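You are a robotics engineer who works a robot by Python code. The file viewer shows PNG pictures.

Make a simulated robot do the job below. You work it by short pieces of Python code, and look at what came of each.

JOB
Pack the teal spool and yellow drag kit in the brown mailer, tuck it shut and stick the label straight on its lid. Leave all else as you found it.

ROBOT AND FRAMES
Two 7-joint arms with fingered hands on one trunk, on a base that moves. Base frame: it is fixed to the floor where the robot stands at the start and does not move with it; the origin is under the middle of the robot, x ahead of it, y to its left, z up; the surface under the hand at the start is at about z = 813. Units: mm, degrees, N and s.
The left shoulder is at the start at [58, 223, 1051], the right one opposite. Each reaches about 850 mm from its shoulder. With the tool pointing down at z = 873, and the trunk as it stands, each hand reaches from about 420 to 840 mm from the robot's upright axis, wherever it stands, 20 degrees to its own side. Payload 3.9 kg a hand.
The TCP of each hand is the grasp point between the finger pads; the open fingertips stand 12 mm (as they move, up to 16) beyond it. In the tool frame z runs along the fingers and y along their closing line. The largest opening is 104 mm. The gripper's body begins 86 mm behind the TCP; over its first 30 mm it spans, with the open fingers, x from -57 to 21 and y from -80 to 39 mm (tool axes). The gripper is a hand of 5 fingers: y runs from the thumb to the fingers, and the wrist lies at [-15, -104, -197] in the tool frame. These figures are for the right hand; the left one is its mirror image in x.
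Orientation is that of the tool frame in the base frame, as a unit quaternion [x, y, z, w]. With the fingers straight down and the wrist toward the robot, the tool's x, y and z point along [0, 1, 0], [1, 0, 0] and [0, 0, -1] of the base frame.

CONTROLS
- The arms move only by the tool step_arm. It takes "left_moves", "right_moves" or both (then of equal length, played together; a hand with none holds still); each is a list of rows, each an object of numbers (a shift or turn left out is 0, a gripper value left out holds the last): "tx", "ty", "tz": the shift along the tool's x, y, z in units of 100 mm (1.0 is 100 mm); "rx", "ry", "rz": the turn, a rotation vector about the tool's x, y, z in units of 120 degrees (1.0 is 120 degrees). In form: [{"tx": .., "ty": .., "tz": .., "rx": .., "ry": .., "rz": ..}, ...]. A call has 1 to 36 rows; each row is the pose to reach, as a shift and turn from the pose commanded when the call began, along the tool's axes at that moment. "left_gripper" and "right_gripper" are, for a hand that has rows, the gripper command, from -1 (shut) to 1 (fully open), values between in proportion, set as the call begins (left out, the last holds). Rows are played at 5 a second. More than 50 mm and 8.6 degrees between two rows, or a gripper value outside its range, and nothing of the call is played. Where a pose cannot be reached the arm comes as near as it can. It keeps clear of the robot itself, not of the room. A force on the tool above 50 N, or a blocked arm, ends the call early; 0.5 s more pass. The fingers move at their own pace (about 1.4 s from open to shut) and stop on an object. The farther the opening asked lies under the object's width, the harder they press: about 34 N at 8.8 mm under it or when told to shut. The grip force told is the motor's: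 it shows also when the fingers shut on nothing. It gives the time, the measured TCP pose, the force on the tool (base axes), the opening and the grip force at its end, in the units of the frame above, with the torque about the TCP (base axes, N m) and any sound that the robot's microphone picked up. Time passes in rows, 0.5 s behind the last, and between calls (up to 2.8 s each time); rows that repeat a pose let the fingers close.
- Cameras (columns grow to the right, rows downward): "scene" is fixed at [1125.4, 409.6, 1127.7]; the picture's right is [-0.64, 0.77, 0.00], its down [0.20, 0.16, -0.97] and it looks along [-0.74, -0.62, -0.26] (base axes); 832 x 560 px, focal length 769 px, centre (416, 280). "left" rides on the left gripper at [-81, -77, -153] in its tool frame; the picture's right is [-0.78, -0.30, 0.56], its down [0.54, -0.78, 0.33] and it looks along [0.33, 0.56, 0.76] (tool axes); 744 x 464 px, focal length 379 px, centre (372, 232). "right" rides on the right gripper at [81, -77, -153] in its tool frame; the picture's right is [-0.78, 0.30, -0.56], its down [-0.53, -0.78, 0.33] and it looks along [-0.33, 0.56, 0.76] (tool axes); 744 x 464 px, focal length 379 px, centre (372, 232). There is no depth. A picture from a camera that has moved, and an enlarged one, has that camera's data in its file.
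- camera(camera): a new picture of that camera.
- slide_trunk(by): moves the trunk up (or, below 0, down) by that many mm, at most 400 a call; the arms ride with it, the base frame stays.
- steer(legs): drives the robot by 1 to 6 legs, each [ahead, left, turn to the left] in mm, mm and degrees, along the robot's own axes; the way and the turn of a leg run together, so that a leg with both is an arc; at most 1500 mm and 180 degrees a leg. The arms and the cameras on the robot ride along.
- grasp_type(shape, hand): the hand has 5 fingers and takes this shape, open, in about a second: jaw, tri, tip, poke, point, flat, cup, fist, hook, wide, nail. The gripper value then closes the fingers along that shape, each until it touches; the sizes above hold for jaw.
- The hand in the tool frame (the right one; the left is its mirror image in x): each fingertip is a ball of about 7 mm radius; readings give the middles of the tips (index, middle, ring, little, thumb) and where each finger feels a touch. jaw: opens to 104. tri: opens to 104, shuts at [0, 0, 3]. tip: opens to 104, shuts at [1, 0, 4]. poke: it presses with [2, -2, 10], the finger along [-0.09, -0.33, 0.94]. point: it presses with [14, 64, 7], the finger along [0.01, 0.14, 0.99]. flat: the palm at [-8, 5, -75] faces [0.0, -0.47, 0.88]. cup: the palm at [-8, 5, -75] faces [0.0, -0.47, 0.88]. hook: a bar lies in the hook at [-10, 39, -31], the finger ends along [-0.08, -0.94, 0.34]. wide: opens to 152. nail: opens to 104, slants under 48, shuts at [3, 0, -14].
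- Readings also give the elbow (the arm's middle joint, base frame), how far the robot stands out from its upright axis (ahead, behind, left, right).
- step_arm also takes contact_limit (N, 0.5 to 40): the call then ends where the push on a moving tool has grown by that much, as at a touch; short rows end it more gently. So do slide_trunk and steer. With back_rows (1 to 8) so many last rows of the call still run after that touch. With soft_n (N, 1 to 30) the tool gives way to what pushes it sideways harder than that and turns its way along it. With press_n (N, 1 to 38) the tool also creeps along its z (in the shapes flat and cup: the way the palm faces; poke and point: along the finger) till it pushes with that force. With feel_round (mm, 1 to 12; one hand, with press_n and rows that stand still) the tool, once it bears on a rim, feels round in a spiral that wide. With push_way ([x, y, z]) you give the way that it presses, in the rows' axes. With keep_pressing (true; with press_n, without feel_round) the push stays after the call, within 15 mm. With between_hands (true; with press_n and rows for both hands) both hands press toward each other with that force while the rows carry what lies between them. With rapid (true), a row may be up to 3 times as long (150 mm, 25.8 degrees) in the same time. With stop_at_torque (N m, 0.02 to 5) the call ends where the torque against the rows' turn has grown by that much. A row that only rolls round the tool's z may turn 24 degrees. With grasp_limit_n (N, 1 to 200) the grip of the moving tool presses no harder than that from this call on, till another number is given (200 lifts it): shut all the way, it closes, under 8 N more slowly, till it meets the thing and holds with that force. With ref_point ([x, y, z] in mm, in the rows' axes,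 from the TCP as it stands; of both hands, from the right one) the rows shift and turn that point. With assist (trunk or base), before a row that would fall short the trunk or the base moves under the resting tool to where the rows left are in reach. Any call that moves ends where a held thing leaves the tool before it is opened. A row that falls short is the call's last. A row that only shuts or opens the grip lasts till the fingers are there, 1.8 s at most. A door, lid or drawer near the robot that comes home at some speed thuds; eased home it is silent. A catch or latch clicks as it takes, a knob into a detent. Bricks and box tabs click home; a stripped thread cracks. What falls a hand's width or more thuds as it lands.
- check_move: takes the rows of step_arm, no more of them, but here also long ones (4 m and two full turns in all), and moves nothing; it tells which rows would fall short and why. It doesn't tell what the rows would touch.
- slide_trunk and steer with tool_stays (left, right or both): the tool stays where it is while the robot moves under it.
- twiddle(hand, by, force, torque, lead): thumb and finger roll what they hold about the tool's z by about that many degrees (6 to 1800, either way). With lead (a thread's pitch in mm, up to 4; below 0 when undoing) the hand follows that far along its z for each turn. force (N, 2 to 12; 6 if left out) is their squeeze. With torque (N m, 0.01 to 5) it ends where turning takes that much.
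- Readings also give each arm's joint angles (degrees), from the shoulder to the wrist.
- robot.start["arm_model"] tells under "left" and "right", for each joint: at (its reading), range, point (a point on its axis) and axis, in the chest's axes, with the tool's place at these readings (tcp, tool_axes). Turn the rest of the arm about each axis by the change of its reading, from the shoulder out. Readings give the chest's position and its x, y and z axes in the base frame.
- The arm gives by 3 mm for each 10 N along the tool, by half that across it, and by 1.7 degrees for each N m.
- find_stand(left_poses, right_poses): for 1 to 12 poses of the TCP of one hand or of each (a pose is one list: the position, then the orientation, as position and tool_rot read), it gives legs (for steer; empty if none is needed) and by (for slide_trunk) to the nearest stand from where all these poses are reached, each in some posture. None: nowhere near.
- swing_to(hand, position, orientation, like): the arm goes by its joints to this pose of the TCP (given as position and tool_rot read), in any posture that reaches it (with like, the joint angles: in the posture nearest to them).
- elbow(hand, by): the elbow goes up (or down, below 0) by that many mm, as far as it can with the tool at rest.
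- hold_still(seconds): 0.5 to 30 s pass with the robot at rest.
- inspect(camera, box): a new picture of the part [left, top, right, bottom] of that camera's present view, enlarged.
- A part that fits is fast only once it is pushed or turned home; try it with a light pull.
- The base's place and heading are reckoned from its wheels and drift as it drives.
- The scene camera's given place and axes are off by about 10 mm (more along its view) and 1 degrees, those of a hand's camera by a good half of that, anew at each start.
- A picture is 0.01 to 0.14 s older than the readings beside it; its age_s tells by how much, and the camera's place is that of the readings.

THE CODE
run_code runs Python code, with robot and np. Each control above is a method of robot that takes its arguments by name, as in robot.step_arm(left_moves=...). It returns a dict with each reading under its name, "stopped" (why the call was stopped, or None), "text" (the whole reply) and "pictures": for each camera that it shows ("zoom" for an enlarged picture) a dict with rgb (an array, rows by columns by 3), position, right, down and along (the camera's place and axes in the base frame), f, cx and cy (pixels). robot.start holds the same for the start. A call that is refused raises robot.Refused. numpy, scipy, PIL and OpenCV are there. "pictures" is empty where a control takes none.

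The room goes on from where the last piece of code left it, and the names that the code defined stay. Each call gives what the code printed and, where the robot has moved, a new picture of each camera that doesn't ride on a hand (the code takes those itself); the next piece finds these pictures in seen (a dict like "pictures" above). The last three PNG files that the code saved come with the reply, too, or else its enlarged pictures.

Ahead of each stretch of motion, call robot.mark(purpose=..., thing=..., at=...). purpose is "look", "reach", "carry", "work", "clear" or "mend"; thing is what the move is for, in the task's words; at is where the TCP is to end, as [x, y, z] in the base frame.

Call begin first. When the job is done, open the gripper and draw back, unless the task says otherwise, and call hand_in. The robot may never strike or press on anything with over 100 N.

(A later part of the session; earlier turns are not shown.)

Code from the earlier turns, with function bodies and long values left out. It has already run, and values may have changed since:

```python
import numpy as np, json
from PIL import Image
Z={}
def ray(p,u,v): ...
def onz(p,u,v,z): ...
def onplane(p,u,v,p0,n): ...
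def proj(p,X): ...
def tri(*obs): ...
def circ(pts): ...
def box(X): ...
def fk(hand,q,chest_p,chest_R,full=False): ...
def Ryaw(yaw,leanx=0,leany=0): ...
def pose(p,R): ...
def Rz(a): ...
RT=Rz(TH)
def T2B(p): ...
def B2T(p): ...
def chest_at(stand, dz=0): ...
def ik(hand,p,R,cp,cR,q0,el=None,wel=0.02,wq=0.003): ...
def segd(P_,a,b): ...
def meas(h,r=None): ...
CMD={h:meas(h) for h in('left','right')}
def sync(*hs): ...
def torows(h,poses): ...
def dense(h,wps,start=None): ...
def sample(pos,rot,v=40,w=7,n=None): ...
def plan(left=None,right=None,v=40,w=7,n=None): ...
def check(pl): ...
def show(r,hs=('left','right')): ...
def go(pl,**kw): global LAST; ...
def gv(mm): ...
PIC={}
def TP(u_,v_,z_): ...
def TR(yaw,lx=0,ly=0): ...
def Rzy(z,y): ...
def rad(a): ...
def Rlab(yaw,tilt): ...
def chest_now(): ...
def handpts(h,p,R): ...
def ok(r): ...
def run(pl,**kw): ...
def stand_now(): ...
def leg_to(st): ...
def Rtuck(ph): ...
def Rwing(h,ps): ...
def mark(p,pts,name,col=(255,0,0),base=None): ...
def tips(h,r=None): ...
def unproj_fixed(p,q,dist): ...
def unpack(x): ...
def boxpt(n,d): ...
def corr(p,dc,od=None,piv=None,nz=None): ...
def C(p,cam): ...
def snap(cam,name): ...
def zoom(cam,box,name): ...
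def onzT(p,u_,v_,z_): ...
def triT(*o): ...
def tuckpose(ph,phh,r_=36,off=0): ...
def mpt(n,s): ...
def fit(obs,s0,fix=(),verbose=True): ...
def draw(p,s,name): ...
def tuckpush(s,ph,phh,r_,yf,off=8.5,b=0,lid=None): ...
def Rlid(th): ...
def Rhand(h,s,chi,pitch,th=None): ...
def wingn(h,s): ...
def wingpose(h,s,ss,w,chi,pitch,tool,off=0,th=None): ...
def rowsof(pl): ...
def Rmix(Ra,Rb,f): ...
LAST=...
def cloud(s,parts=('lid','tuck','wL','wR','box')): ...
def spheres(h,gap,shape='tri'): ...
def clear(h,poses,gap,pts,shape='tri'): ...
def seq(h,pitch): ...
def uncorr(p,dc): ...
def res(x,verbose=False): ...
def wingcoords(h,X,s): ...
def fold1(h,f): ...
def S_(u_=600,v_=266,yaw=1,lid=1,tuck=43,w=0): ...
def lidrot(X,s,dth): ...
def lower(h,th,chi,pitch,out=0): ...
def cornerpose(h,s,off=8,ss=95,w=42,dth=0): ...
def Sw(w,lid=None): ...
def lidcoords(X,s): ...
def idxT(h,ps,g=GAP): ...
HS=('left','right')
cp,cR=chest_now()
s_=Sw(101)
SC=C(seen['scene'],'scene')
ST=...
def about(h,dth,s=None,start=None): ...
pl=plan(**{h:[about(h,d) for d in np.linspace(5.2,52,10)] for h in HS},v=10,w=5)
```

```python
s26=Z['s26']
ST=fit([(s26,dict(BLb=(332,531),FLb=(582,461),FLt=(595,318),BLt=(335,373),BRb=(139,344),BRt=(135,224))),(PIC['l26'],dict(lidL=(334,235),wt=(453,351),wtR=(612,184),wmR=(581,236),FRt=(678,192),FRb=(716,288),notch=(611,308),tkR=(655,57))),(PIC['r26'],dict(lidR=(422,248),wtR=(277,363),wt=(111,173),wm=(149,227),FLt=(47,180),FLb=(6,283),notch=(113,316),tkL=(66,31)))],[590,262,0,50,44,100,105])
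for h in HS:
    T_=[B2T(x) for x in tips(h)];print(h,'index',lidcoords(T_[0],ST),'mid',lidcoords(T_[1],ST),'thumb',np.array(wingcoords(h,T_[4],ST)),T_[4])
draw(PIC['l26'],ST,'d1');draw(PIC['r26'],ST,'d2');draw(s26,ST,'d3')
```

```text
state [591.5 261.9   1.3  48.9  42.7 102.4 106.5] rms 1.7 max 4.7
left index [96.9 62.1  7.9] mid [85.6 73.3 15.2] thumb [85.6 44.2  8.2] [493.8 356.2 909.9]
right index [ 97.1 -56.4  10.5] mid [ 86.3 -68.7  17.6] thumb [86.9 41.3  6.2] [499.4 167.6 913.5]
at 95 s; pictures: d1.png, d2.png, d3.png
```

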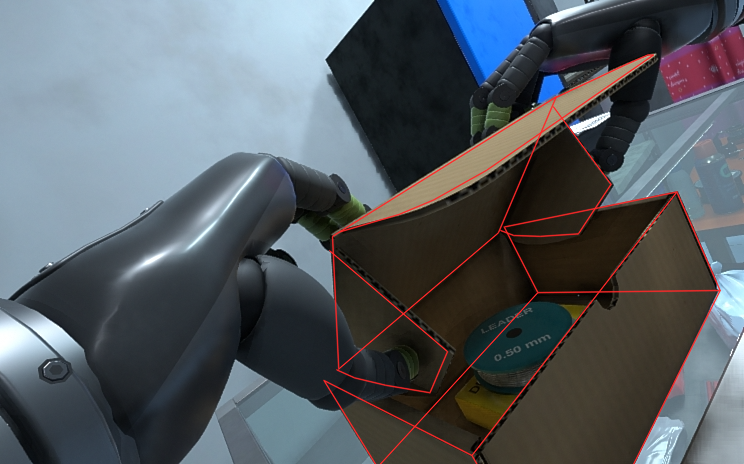

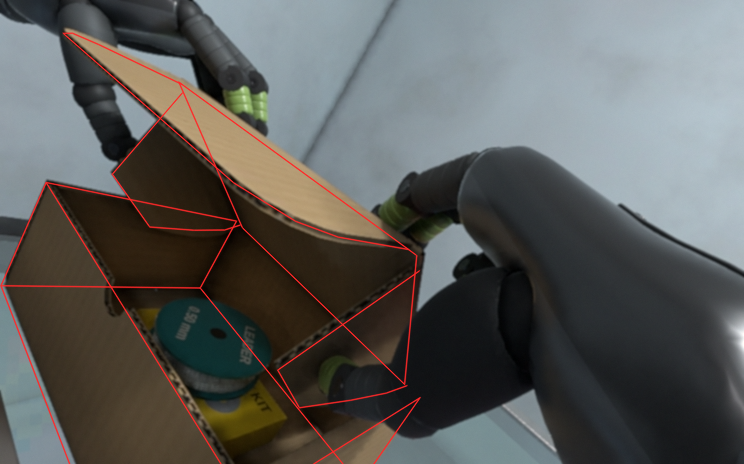

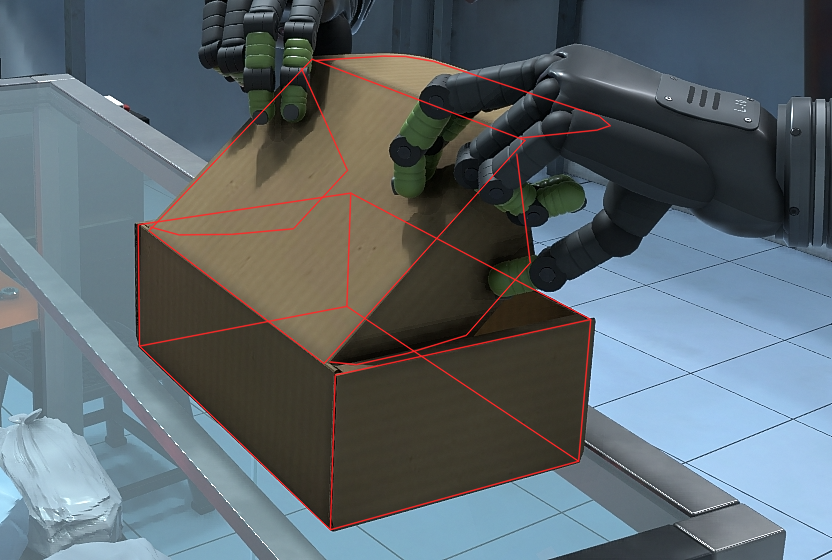

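```python
def Sx(lid,tuck,w=90):
    s=ST.copy();s[3:]=[lid,tuck,w,w];return s
GT=44;THT=np.array([0,-(GT/2+7.3),2.8])
def flappose(s,r_,phh,off=8,b=0,yaw=0):
    a=rad(s[3]+s[4]);Ry=Rz(rad(s[2]));n=Ry@np.array([np.cos(a),0,np.sin(a)]);R=Rz(rad(yaw))@Ry@Rtuck(phh)
    return T2B(mpt(('tuck',r_,b),s)+n*off-R@THT),RT@R
def shift(ps,d): return ps[0]+T2B(d),ps[1]
l1_=shift(about('left',3),[0,15,0]);r1_=shift(about('right',3),[0,-15,0])
PH=26
pre=flappose(Sx(52,43),50,PH,off=22)
wr=[(r1_[0]+T2B([0,-12,25]),Rmix(r1_[1],pre[1],0.12)),(TP(490,160,1012),Rmix(r1_[1],pre[1],0.55)),(pre[0]+T2B([0,-35,8]),Rmix(r1_[1],pre[1],0.92)),pre]
p1=plan(left=[l1_],right=[r1_],n=4)
p2=sample(*dense('right',wr,start=r1_),v=28,w=7)
pl={'left':p1['left']+[l1_]*len(p2),'right':p1['right']+p2}
print(B2T(pre[0]),clear('right',p2,GT,cloud(Sx(52,43))))
push=[flappose(Sx(52,f),r_,PH+dp) for f,r_,dp in[(43,50,0),(62,49,0),(80,47,2),(97,45,4),(113,43,6)]]+[flappose(Sx(t,113),43,PH+6+(t-52)) for t in(60,67)]
for ps,t in zip(push,(52,52,52,52,52,60,67)): print(B2T(ps[0]),'index',lidcoords(idxT('right',ps,GT),Sx(t,0)),'thumb',B2T(ps[0]+ps[1]@THT))
print(len(pl['left']),robot.check_move(**rowsof({'left':pl['left']+[l1_]*len(push),'right':pl['right']+push}))['text'].split('\nleft fingertips')[0])
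q=np.array(LAST['right_joint angles'],float)
for p,R in p2[1::2]+push:
    q,e,er,pts=ik('right',p,R,cp,cR,q,wq=0.05);print(round(e),q.round().astype(int).tolist(),B2T(pts[3]).round(),B2T(pts[5]).round())
```

```text
[ 457.8  258.9 1002.9] [8, 14, 13, 15, 22, 20, 21, 22, 23, 18, 16]
[459.  258.9 989. ] index [149.3   9.   23.9] thumb [433.9 258.3 973.6]
[461.5 259.  972.7] index [137.3   9.   12.6] thumb [436.4 258.4 957.4]
[468.7 259.1 960.7] index [125.1   9.    8.1] thumb [444.1 258.6 944.5]
[478.3 259.4 952.6] index [113.4   9.    8.2] thumb [454.4 258.8 935.5]
[488.9 259.6 948.4] index [103.4   9.   11.9] thumb [465.5 259.1 930.5]
[481.4 259.4 933.8] index [103.4   9.   11.9] thumb [460.8 259.  912.8]
[476.6 259.3 920.2] index [103.4   9.   11.9] thumb [458.7 258.9 896.9]
15 every row is in reach
0 [76, 59, -65, 118, 47, -21, 39] [ 180. -240.  984.] [ 367.   -6. 1029.]
0 [82, 56, -61, 126, 39, -46, 54] [ 202. -229.  996.] [ 333.   30. 1085.]
0 [88, 47, -62, 129, 36, -70, 63] [ 242. -197. 1011.] [ 308.   80. 1116.]
0 [95, 32, -67, 128, 33, -95, 74] [ 296. -127. 1033.] [ 284.  159. 1132.]
0 [98, 19, -71, 122, 32, -108, 80] [ 326.  -57. 1046.] [ 276.  228. 1136.]
0 [97, 17, -73, 121, 30, -108, 81] [ 328.  -48. 1038.] [ 279.  240. 1120.]
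0 [95, 18, -75, 121, 28, -107, 82] [ 327.  -50. 1029.] [ 281.  240. 1104.]
0 [94, 18, -77, 121, 24, -105, 83] [ 326.  -53. 1022.] [ 284.  240. 1086.]
0 [93, 19, -79, 120, 20, -103, 84] [ 325.  -56. 1016.] [ 290.  240. 1071.]
0 [93, 19, -81, 119, 17, -100, 84] [ 324.  -58. 1013.] [ 296.  240. 1060.]
0 [91, 19, -88, 123, 5, -102, 89] [321. -59. 999.] [ 275.  240. 1018.]
0 [89, 19, -94, 124, -7, -103, 92] [320. -58. 986.] [261. 239. 978.]
at 95 s; pictures: scene
```

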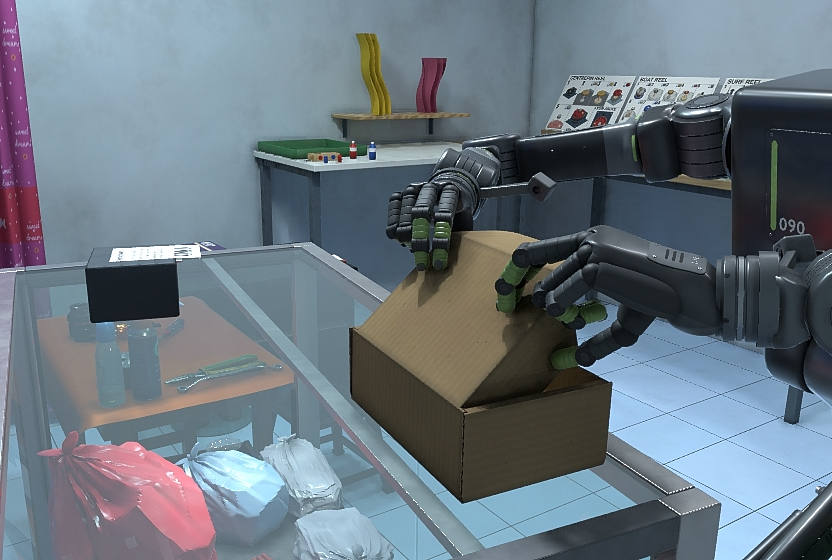

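```python
robot.mark(purpose='reach',thing='tuck flap of the mailer',at=push[0][0].tolist())
r=run(pl,right_gripper=gv(GT));print(r['right_fingertips'],r['left_touch'] if 'left_touch' in r else None)
snap('left','l27');snap('right','r27');zoom('scene',[300,200,720,520],'s27')
```

```text
t 97.0 stopped: stopped in row 8 (right hand): the held thing left the tool; the commanded pose is now the measured one
  left B [611.7 120.3 932.4] T [508.9 360.  932.4] err [0. 0. 0.] 0.0 F(T) [0.4 0.9 1.6] gap 46.9 gf 0.1 
    q [51.1, 54.1, -42.0, 115.2, 70.0, -18.6, 3.2] elbT [155.4 733.  907.3]
  right B [529.6 -65.2 956.7] T [509.9 157.2 956.7] err [0. 0. 0.] 0.0 F(T) [ 0.   0.  -0.4] gap 43.4 gf 0.0 
    q [73.6, 58.3, -63.3, 117.3, 50.1, -19.8, 33.7] elbT [ 180.  -238.3  977. ]
  > left_touch: [[-11.9, 25.5, 5.1], -, -, -, -]
[[9.1, 28.9, 3.7], [-8.8, 28.9, 4.4], [-25.1, -7.1, -55.2], [-36.8, -8.6, -61.7], [0.3, -29.1, 3.0]] [[-11.9, 25.5, 5.1], None, None, None, None]
at 97 s; pictures: scene, l27.png, r27.png, s27.png
```

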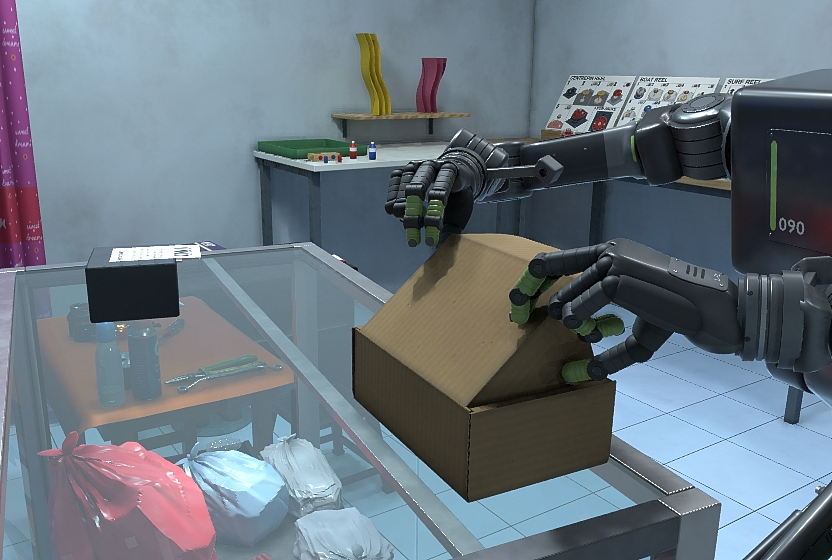

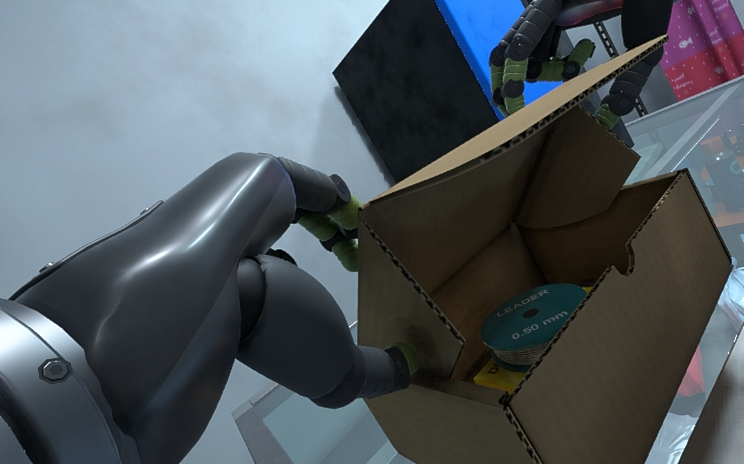

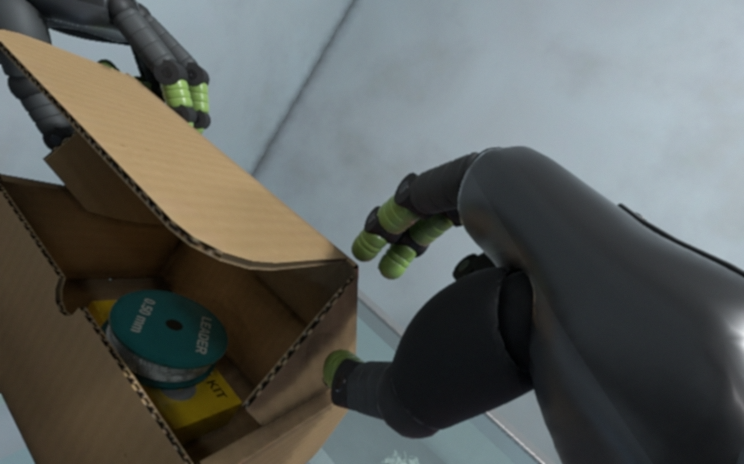

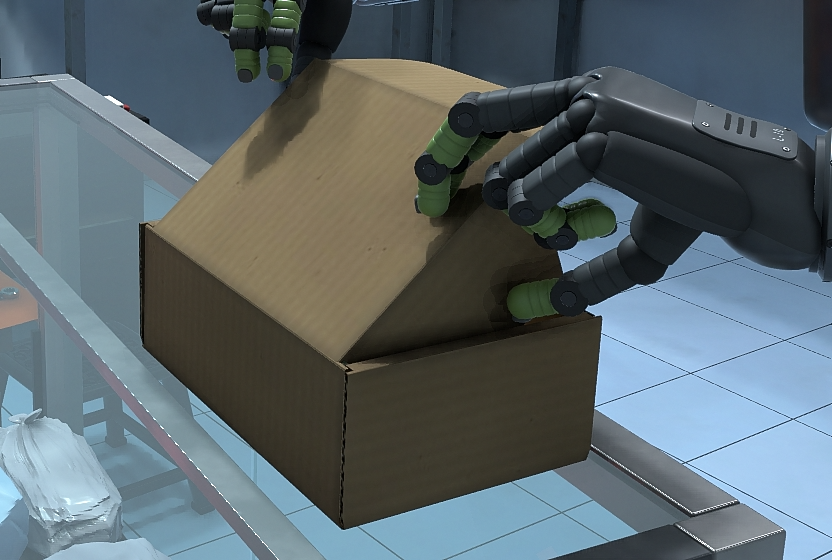

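```python
s27=Z['s27']
ST=fit([(s27,dict(BLb=(343,529),FLb=(589,458),FLt=(602,318),BLt=(346,372),BRb=(143,345),BRt=(139,224))),(PIC['l27'],dict(lidL=(360,207),wt=(464,342),wtR=(640,157),FRt=(686,168),FRb=(732,264),notch=(627,274),tkR=(667,37),FLt=(503,405))),(PIC['r27'],dict(lidR=(356,263),wtR=(245,405),wt=(45,158),notch=(66,315)))],[590,262,0,52,44,90,90])
print(lidcoords(B2T(tips('left')[0]),ST))
pre=flappose(Sx(ST[3],44),50,PH,off=20)
R0=CMD['right'][1]
wr=[(TP(490,165,1010),Rmix(R0,pre[1],0.45)),(pre[0]+T2B([0,-35,8]),Rmix(R0,pre[1],0.92)),pre]
pl=plan(right=wr,v=28,w=7);print(clear('right',pl['right'],GT,cloud(ST)))
r=run(pl)
snap('right','r28');snap('left','l28');draw(PIC['r28'],ST,'d1')
```

```text
state [587.7 263.    2.3  49.8  44.4  88.6  89.9] rms 1.4 max 4.0
[91.7 77.7 10. ]
[9, 10, 12, 13, 16, 19, 21, 17, 14]
t 99.8 stopped: None
  right B [ 520.4   48.5 1006. ] T [ 455.   257.2 1006. ] err [-2.8  0.5  0.1] 0.0 F(T) [-0.3 -0.3  0.4] gap 43.7 gf 0.0 
    q [95.2, 16.1, -67.4, 121.2, 29.6, -110.2, 76.6] elbT [ 329.6  -41.2 1030.7]
  > left_touch: [[-11.0, 25.4, 5.2], -, -, -, -]
at 100 s; pictures: scene, r28.png, l28.png, d1.png
```

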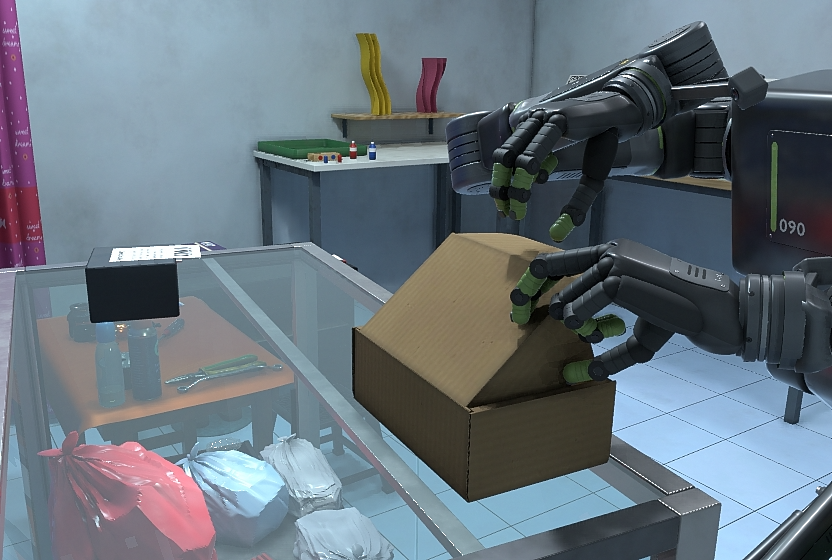

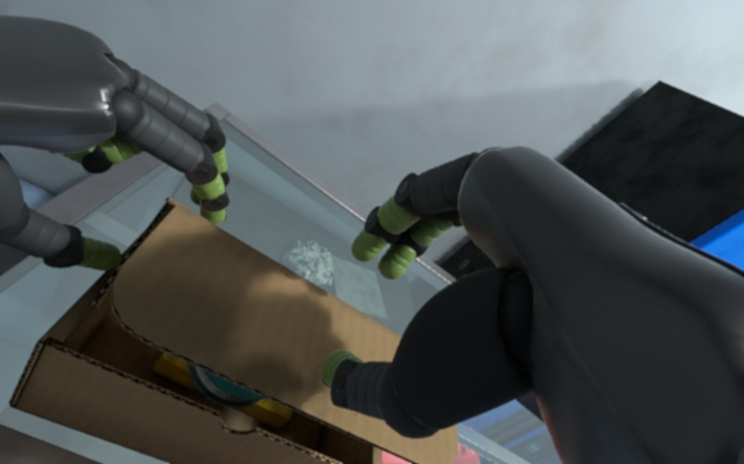

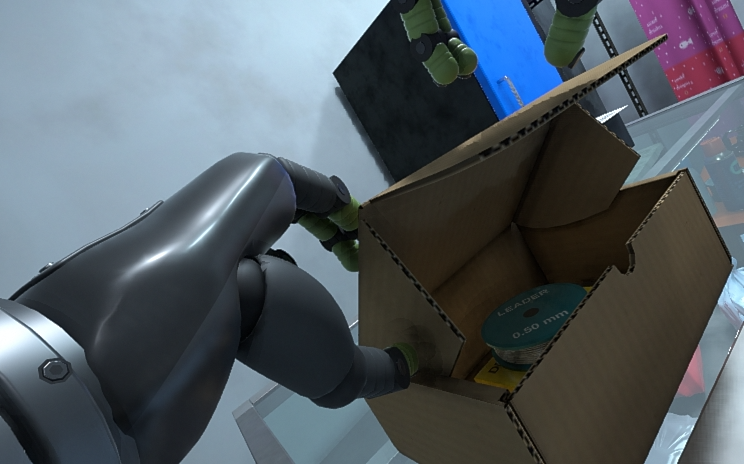

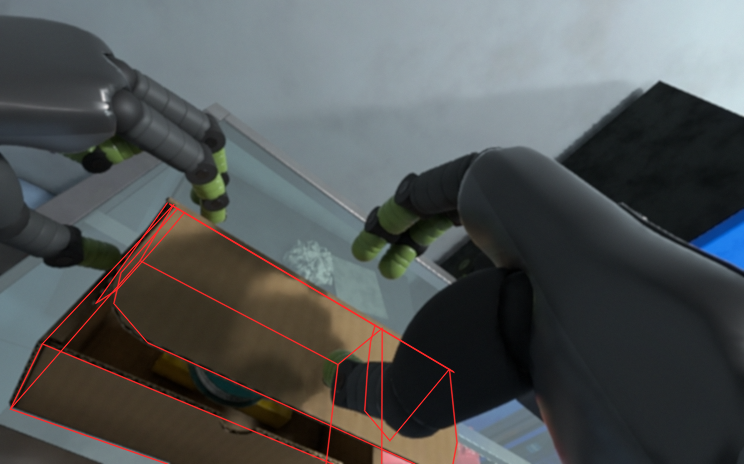

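```python
CMD['right']=((CMD['right'][0]+3*meas('right')[0])/4,CMD['right'][1])
TL=51
pushA=[flappose(Sx(TL,46),50,26),flappose(Sx(TL,66),49,26)]
Rb=Rz(rad(ST[2]-82))@Rzy([np.sin(rad(22)),0,-np.cos(rad(22))],[1,0,0])
IDL=np.array([-9.3,31,4])
def back(a,b,z_): return T2B(mpt(('box',a,b,z_),ST)-Rb@IDL),RT@Rb
bk=back(8,-27,872)
print('thumb',Rz(-rad(ST[2]))@(B2T(bk[0]+bk[1]@np.array([0,-31.5,3]))-np.r_[ST[:2],0]))
p0,R0=CMD['left']
wl=[(p0+T2B([12,16,18]),Rmix(R0,bk[1],0.1)),(TP(575,372,965),Rmix(R0,bk[1],0.5)),(TP(618,315,925),Rmix(R0,bk[1],0.9)),back(20,-22,880),bk]
pA=plan(right=pushA,v=10)['right'];pB=plan(left=wl,v=28,w=7.5)['left']
print(len(pA),len(pB),clear('left',pB,47,cloud(Sx(TL,66))))
pl={'right':pA+[pA[-1]]*len(pB),'left':[CMD['left']]*len(pA)+pB}
print(robot.check_move(**rowsof(pl))['text'].split('\nleft fingertips')[0])
SR=spheres('right',GT);XR=pA[-1][0]+SR[:,:3]@pA[-1][1].T;SL=spheres('left',47)
print([int((np.linalg.norm((p+SL[:,:3]@R.T)[:,None]-XR[None],axis=2)-SL[:,3:]-SR[:,3]).min()) for p,R in pB])
print(lidcoords(idxT('right',pA[-1],GT),Sx(TL,0)))
```

```text
thumb [  9.1  32.1 849.5]
5 11 [13, 28, 33, 40, 38, 34, 29, 25, 18, 5, -4]
every row is in reach
[73, 85, 94, 100, 100, 103, 107, 106, 92, 81, 77]
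[135.4   9.   11.1]
at 100 s; pictures: scene
```

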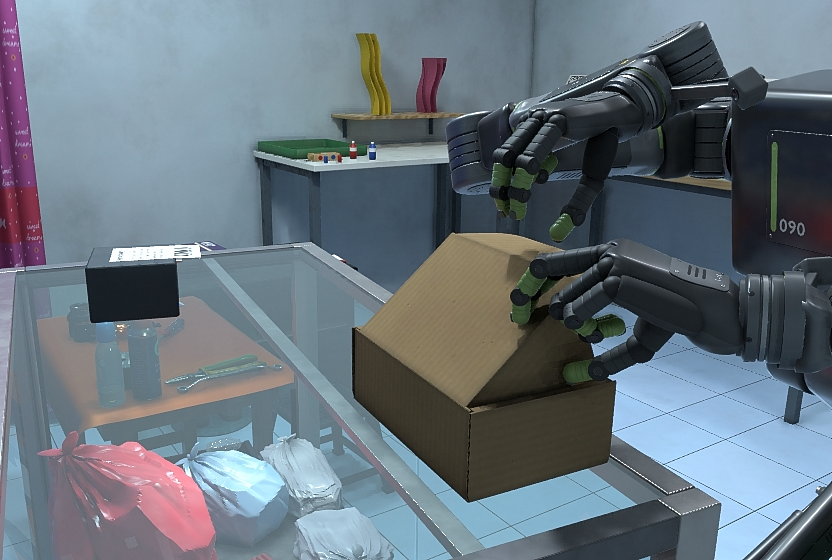

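```python
Rb=Rz(rad(ST[2]-85))@Rzy([np.sin(rad(22)),0,-np.cos(rad(22))],[1,0,0])
bk=back(9,-27,872)
wl=[(p0+T2B([12,16,18]),Rmix(R0,bk[1],0.1)),(TP(575,372,965),Rmix(R0,bk[1],0.5)),(TP(618,315,925),Rmix(R0,bk[1],0.9)),back(20,-22,880),bk]
pB=plan(left=wl,v=28,w=7.5)['left'];print(clear('left',pB,47,cloud(Sx(TL,66))))
robot.mark(purpose='work',thing='tuck flap of the mailer',at=pA[-1][0].tolist())
r=run({'right':pA})
if r and not r['stopped']:
    robot.mark(purpose='reach',thing='back wall of the mailer',at=bk[0].tolist())
    r=run({'left':pB})
snap('right','r29');snap('left','l29');zoom('scene',[300,200,720,520],'s29');draw(PIC['r29'],Sx(TL,66),'d1');draw(Z['s29'],Sx(TL,66),'d2')
```

```text
[13, 27, 32, 38, 40, 37, 34, 29, 26, 21, 9, 1]
t 101.3 stopped: None
  right B [527.5  47.4 973.2] T [461.9 259.1 973.2] err [2.2 0.2 1.1] 0.0 F(T) [-0.1 -0.4  1.6] gap 43.3 gf 0.2 
    q [91.5, 17.2, -70.6, 121.6, 25.3, -107.6, 77.7] elbT [ 326.7  -48.9 1009.1]
  > right_touch: [-, -, -, -, [4.6, -34.0, 12.6]]
t 104.3 stopped: None
  left B [661.   -2.5 863.3] T [604.2 268.2 863.3] err [ 1.1  0.1 -0.8] 0.2 F(T) [ 1.2 -0.3  0.1] gap 47.4 gf 0.1 
    q [82.1, 17.2, -56.0, 51.6, 108.9, -67.7, -61.9] elbT [317.1 559.5 964.3]
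  > left_touch: [[-17.4, 38.1, -12.2], -, -, -, [-8.8, -42.3, -43.7]]
  > right_touch: [-, -, -, -, [3.6, -33.6, 10.9]]
at 104 s; pictures: scene, s29.png, d1.png, d2.png
```

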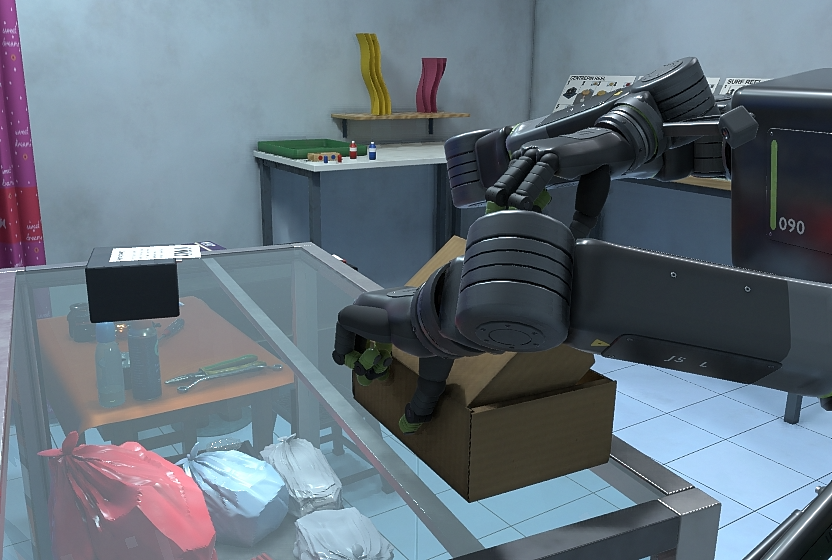

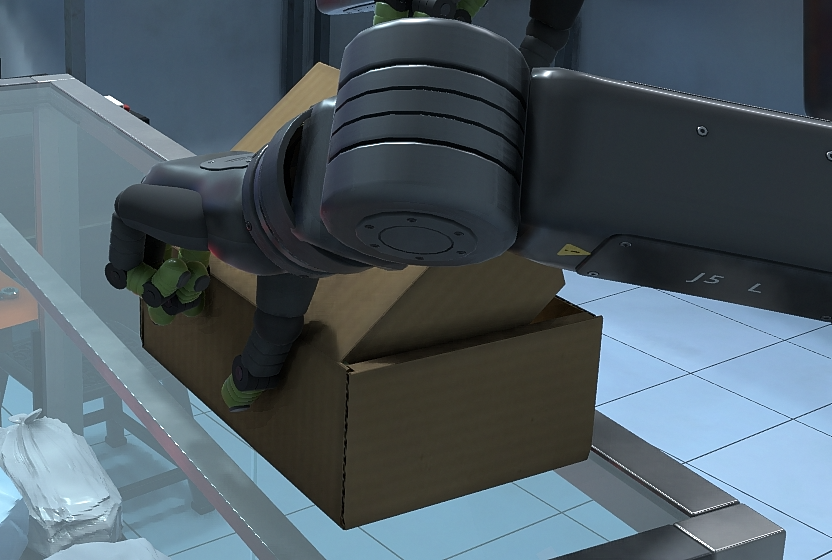

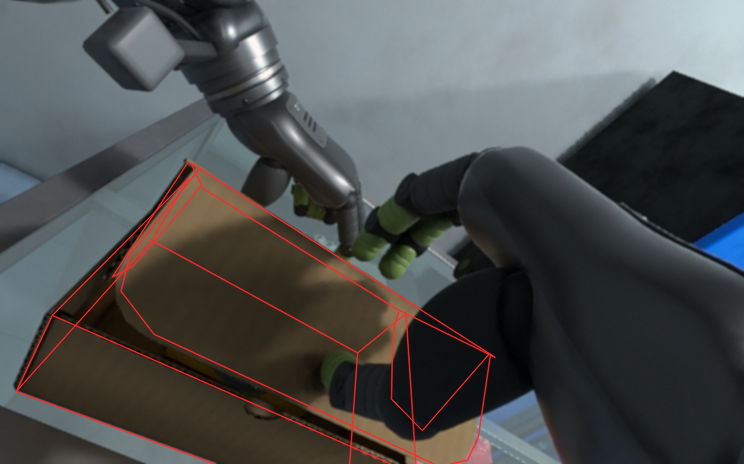

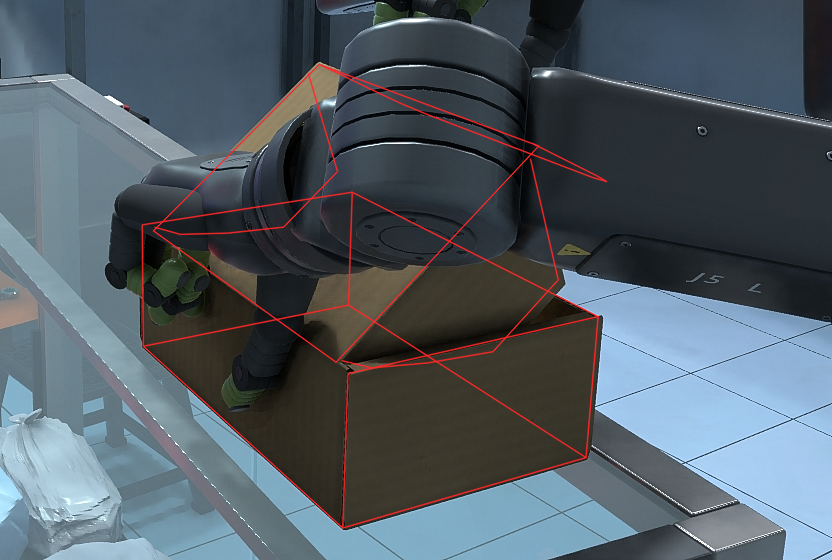

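```python
from scipy.optimize import brentq
def flap2(t,f,r_,m=9,off=8):
    s=Sx(t,f);ph=brentq(lambda x:lidcoords(idxT('right',flappose(s,r_,x,off),GT),s)[2]-m,5,70);return flappose(s,r_,ph,off),ph
seqB=[flap2(TL,80,47,9.5),flap2(TL,92,46),flap2(TL+.5,104,45),flap2(TL+1,116,44,off=7.5)]
print([round(x[1]) for x in seqB],[lidcoords(idxT('right',x[0],GT),Sx(TL,0)) for x in seqB])
robot.mark(purpose='work',thing='tuck flap of the mailer',at=seqB[-1][0][0].tolist())
r=run(plan(right=[x[0] for x in seqB],v=7,w=4));print(B2T(r['left_force']))
snap('right','r30');snap('left','l30');zoom('scene',[300,200,720,520],'s30');draw(PIC['r30'],Sx(TL+1,114),'d1')
Image.fromarray(np.vstack([PIC['l30']['rgb'],PIC['r30']['rgb']])).save('both.png')
```

```text
[30, 33, 31, 25] [array([128.2,   9. ,   9.5]), array([120.8,   9. ,   9. ]), array([109.6,   9. ,   8. ]), array([94.2,  9. ,  7.4])]
t 106.4 stopped: None
  right B [554.3  35.7 944.6] T [491.2 259.4 944.6] err [ 1.6 -0.5  1. ] 0.1 F(T) [-3.2 -0.9  3.4] gap 44.1 gf 0.1 
    q [89.2, 18.4, -73.7, 116.8, 22.8, -100.7, 77.6] elbT [322.3 -53.5 996.3]
  > left_touch: [[-17.3, 37.5, -9.5], -, -, -, [-8.1, -42.3, -42.9]]
  > right_touch: [-, -, -, -, [-0.5, -25.9, 6.8]]
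[ 2.3 -0.2  0.8]
at 106 s; pictures: scene, s30.png, d1.png, both.png
```

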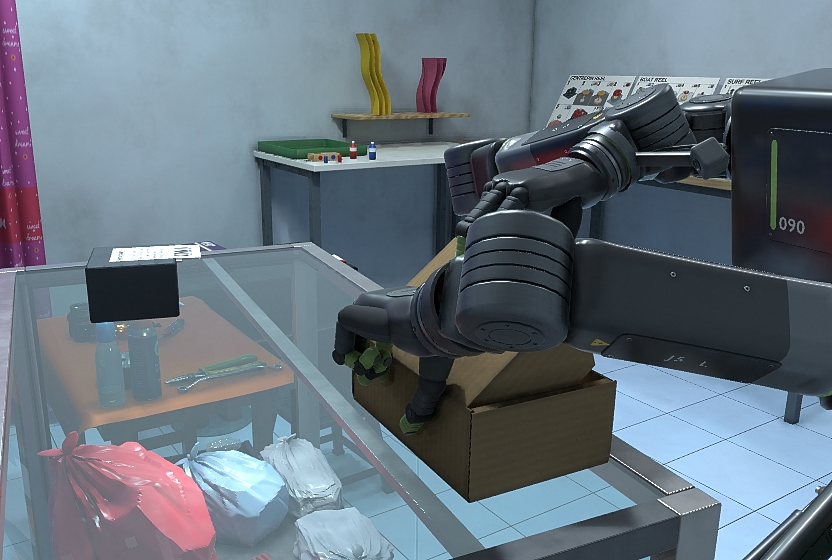

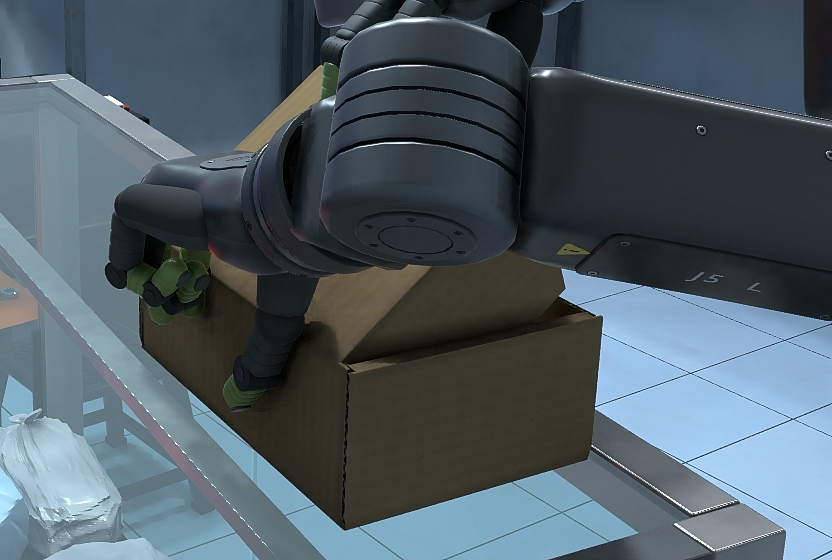

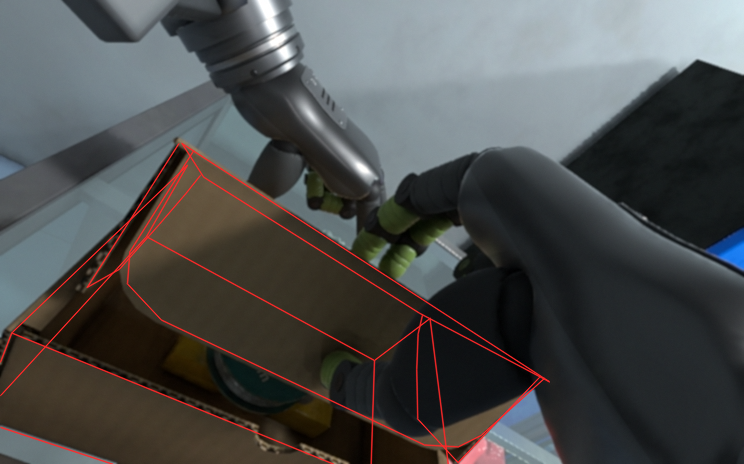

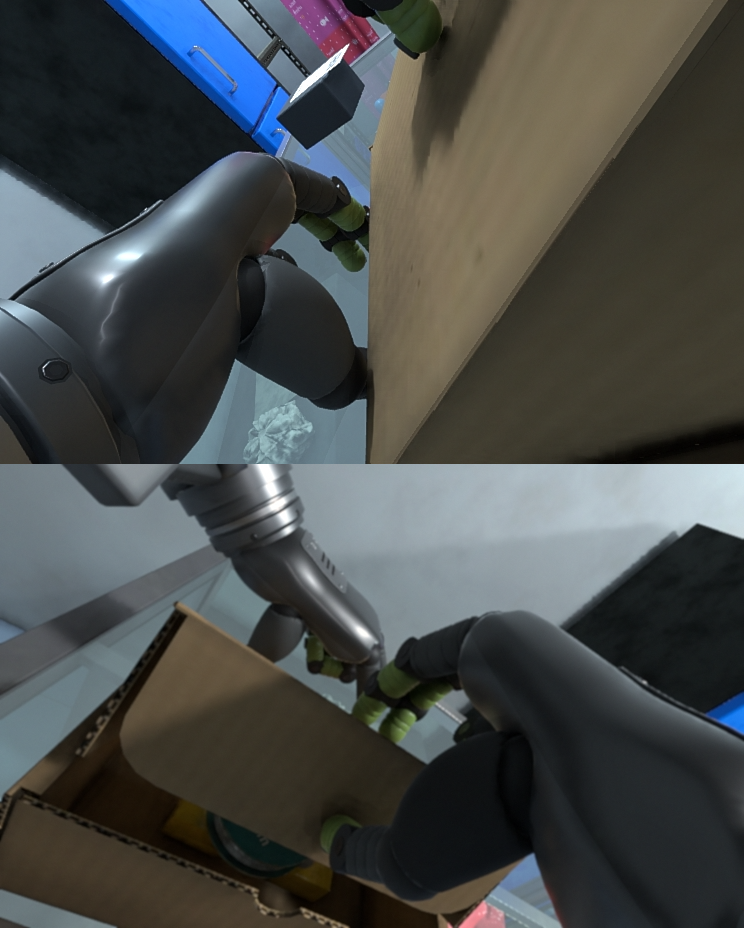

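```python
r=run(plan(right=[about('right',d) for d in(4,8,12,16.5)],v=6,w=3));print(B2T(r['left_force']),B2T(tips('right')[4]))
snap('right','r31');zoom('scene',[300,200,720,520],'s31');draw(PIC['r31'],Sx(68,113),'d1');Image.fromarray(PIC['r31']['rgb']).save('r31.png')
```

```text
t 108.5 stopped: None
  right B [542.4  41.3 914.4] T [478.  259.6 914.4] err [0.8 0.7 0.6] 0.4 F(T) [-2.6 -0.5  1.6] gap 43.9 gf 0.0 
    q [84.8, 20.3, -87.5, 124.0, -3.2, -100.8, 86.7] elbT [312.  -65.5 966.2]
  > left_touch: [[-15.8, 37.9, -10.0], -, -, -, [-9.2, -41.8, -43.5]]
  > right_touch: [-, -, -, -, [-0.4, -25.1, 6.7]]
[ 2.4 -0.9 -0.8] [457.8 258.3 892. ]
at 109 s; pictures: scene, s31.png, d1.png, r31.png
```

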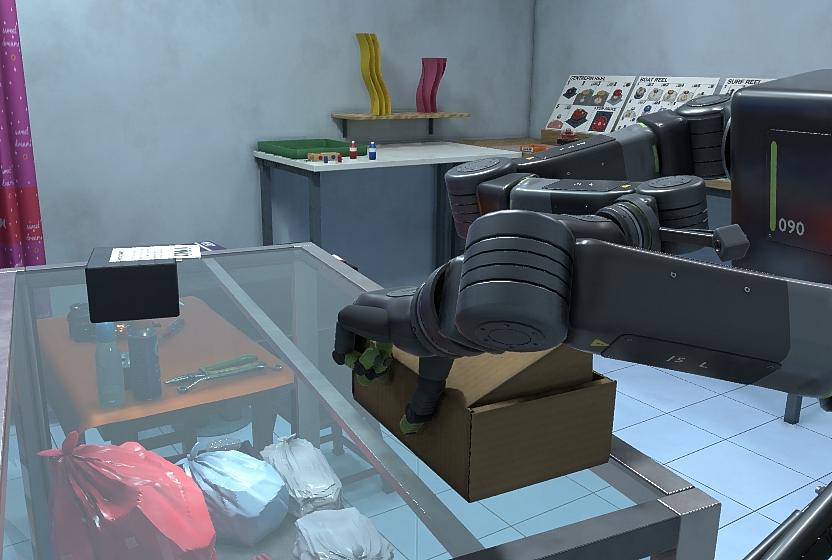

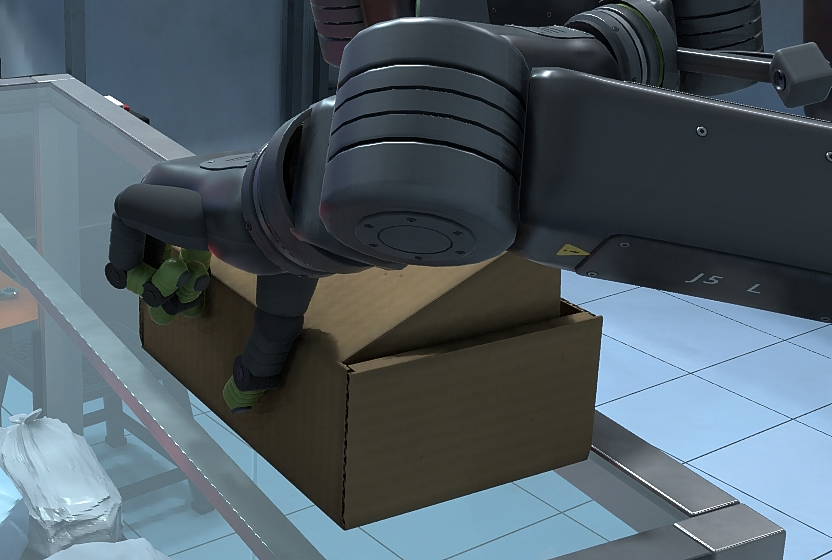

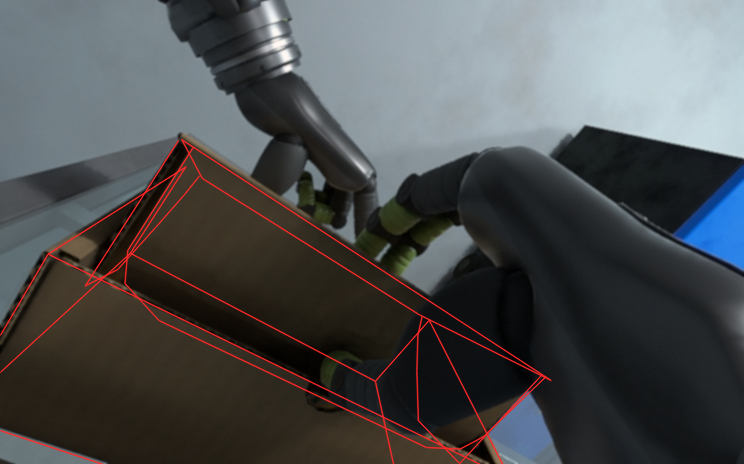

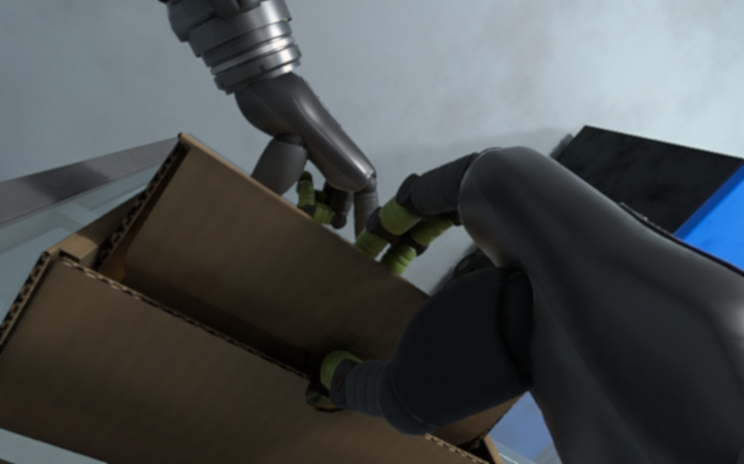

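```python
IDR=np.array([0,GT/2+7.3,4])
def lidpress(t,s_,ph,m=8,b=0):
    s=Sx(t,0);Ry=Rz(rad(s[2]));R=Ry@Rtuck(ph);X=mpt(('lid',s_,b),s)+Ry@np.array([np.cos(rad(t)),0,np.sin(rad(t))])*m
    return T2B(X-R@IDR),RT@R
print(lidcoords(B2T(tips('right')[0]),Sx(67,0)))
wp=[lidpress(68,100,28),lidpress(71,107,19),lidpress(78,112,14),lidpress(86,114,13)]
robot.mark(purpose='work',thing='lid of the mailer',at=lidpress(90,114,13)[0].tolist())
pl=plan(right=wp,v=7,w=5);print([B2T(p+R@THT).round() for p,R in pl['right']])
r=run(pl)
if r and not r['stopped']:
    r=run(plan(right=[lidpress(92,114,13)],v=3),contact_limit=6)
print(B2T(tips('right')[0]),B2T(r['left_force']))
snap('right','r32');snap('left','l32');zoom('scene',[300,250,720,520],'s32')
```

```text
[93.3  8.9  7.4]
[array([456., 258., 895.]), array([452., 258., 899.]), array([448., 257., 903.]), array([443., 257., 907.]), array([437., 257., 910.]), array([430., 257., 912.]), array([425., 257., 909.]), array([421., 256., 905.]), array([418., 256., 899.]), array([416., 256., 894.]), array([416., 256., 891.])]
t 111.2 stopped: None
  right B [512.8  52.1 901.8] T [446.6 257.3 901.8] err [ 2.7 -1.1  1.1] 0.4 F(T) [ 0.9 -0.   2.1] gap 43.3 gf 0.1 
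    q [84.7, 17.6, -71.0, 119.6, 31.0, -106.6, 78.7] elbT [316.8 -52.3 974.7]
  > right_touch: [-, [-10.9, 26.5, 12.0], -, -, -]
t 112.9 stopped: None
  right B [511.6  50.9 890.1] T [446.  255.8 890.1] err [ 2.4 -2.7  1.3] 0.4 F(T) [-0.8 -1.1  3.7] gap 43.5 gf 0.0 
    q [83.4, 18.0, -72.1, 119.7, 29.4, -105.6, 79.1] elbT [315.6 -51.  965.1]
  > right_touch: [[12.6, 30.6, 11.9], [-12.1, 26.2, 10.3], -, -, -]
[474.5 265.9 893.7] [ 0.1 -0.2  0.3]
at 113 s; pictures: scene, r32.png, l32.png, s32.png
```

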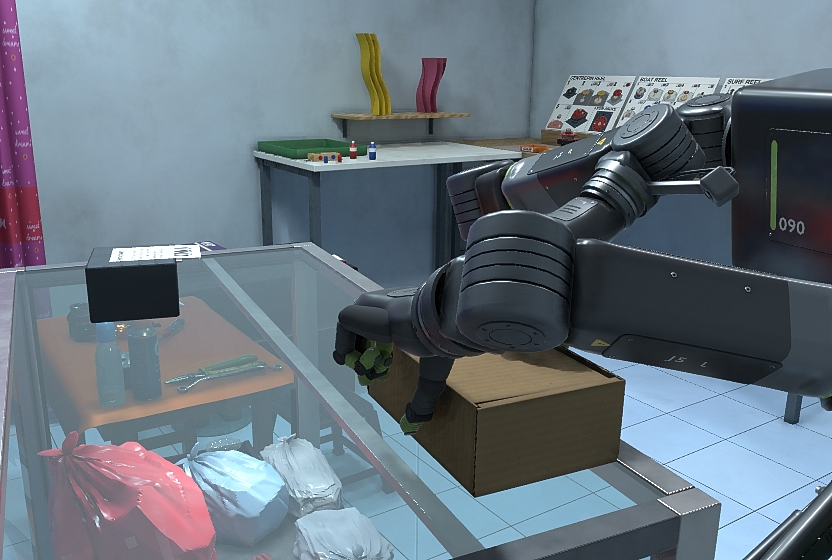

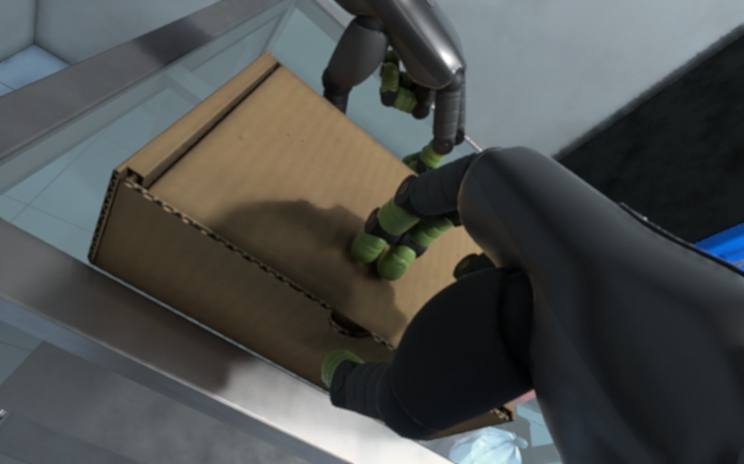

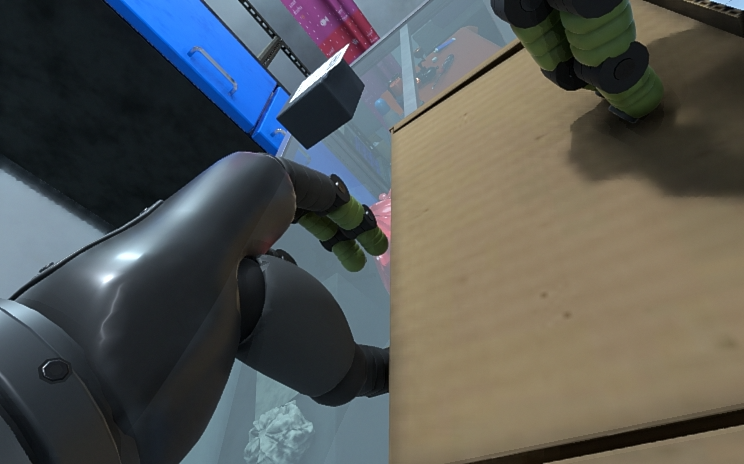

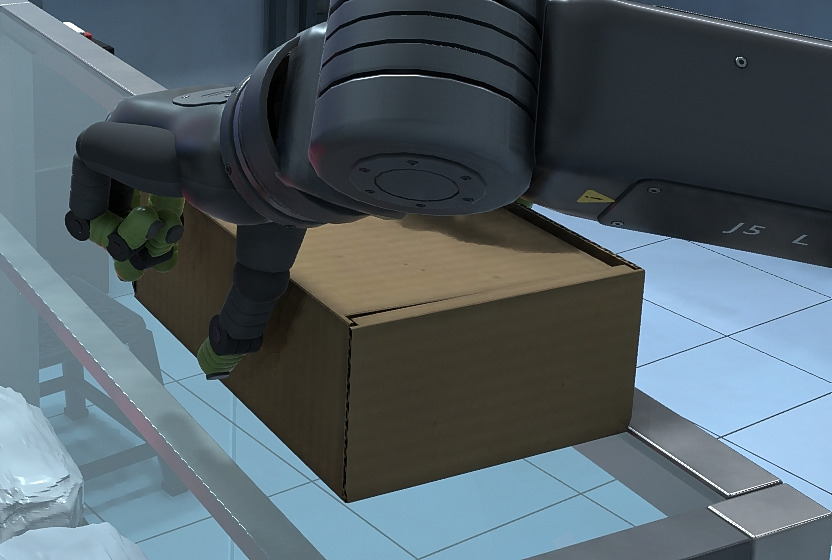

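```python
pR,RR=CMD['right'];pL,RL=CMD['left']
robot.mark(purpose='clear',thing='lid of the mailer',at=(pR+T2B([15,-40,70])).tolist())
pl=plan(right=[(pR+T2B([0,0,18]),RR),(pR+T2B([15,-40,70]),RR)],left=[(pL+T2B([10,4,20]),RL),(pL+T2B([-5,45,85]),RL),(TP(545,350,985),RL)],v=22)
s_=Sx(90,90);print(clear('left',pl['left'],47,cloud(s_)))
r=run(pl)
snap('right','r33');snap('left','l33');zoom('scene',[340,300,660,520],'s33')
```

```text
[6, 15, 16, 23, 34, 47, 58, 68, 74, 77]
t 115.4 stopped: None
  left B [639.1  96.  984.6] T [543.9 349.1 984.6] err [-1.4 -0.4 -0.4] 0.2 F(T) [-0.5  0.8  0. ] gap 47.0 gf 0.1 
    q [87.3, 33.8, -51.2, 73.0, 112.9, -75.6, -46.6] elbT [ 286.1  645.7 1004.2]
  right B [507.5  10.  957.6] T [459.  216.8 957.6] err [ 1.  -1.  -1.2] 0.4 F(T) [ 0.4 -0.   1. ] gap 44.2 gf 0.2 
    q [92.5, 24.4, -66.9, 119.8, 41.8, -104.5, 75.4] elbT [ 310.5  -89.4 1020.8]
at 115 s; pictures: scene, r33.png, l33.png, s33.png
```

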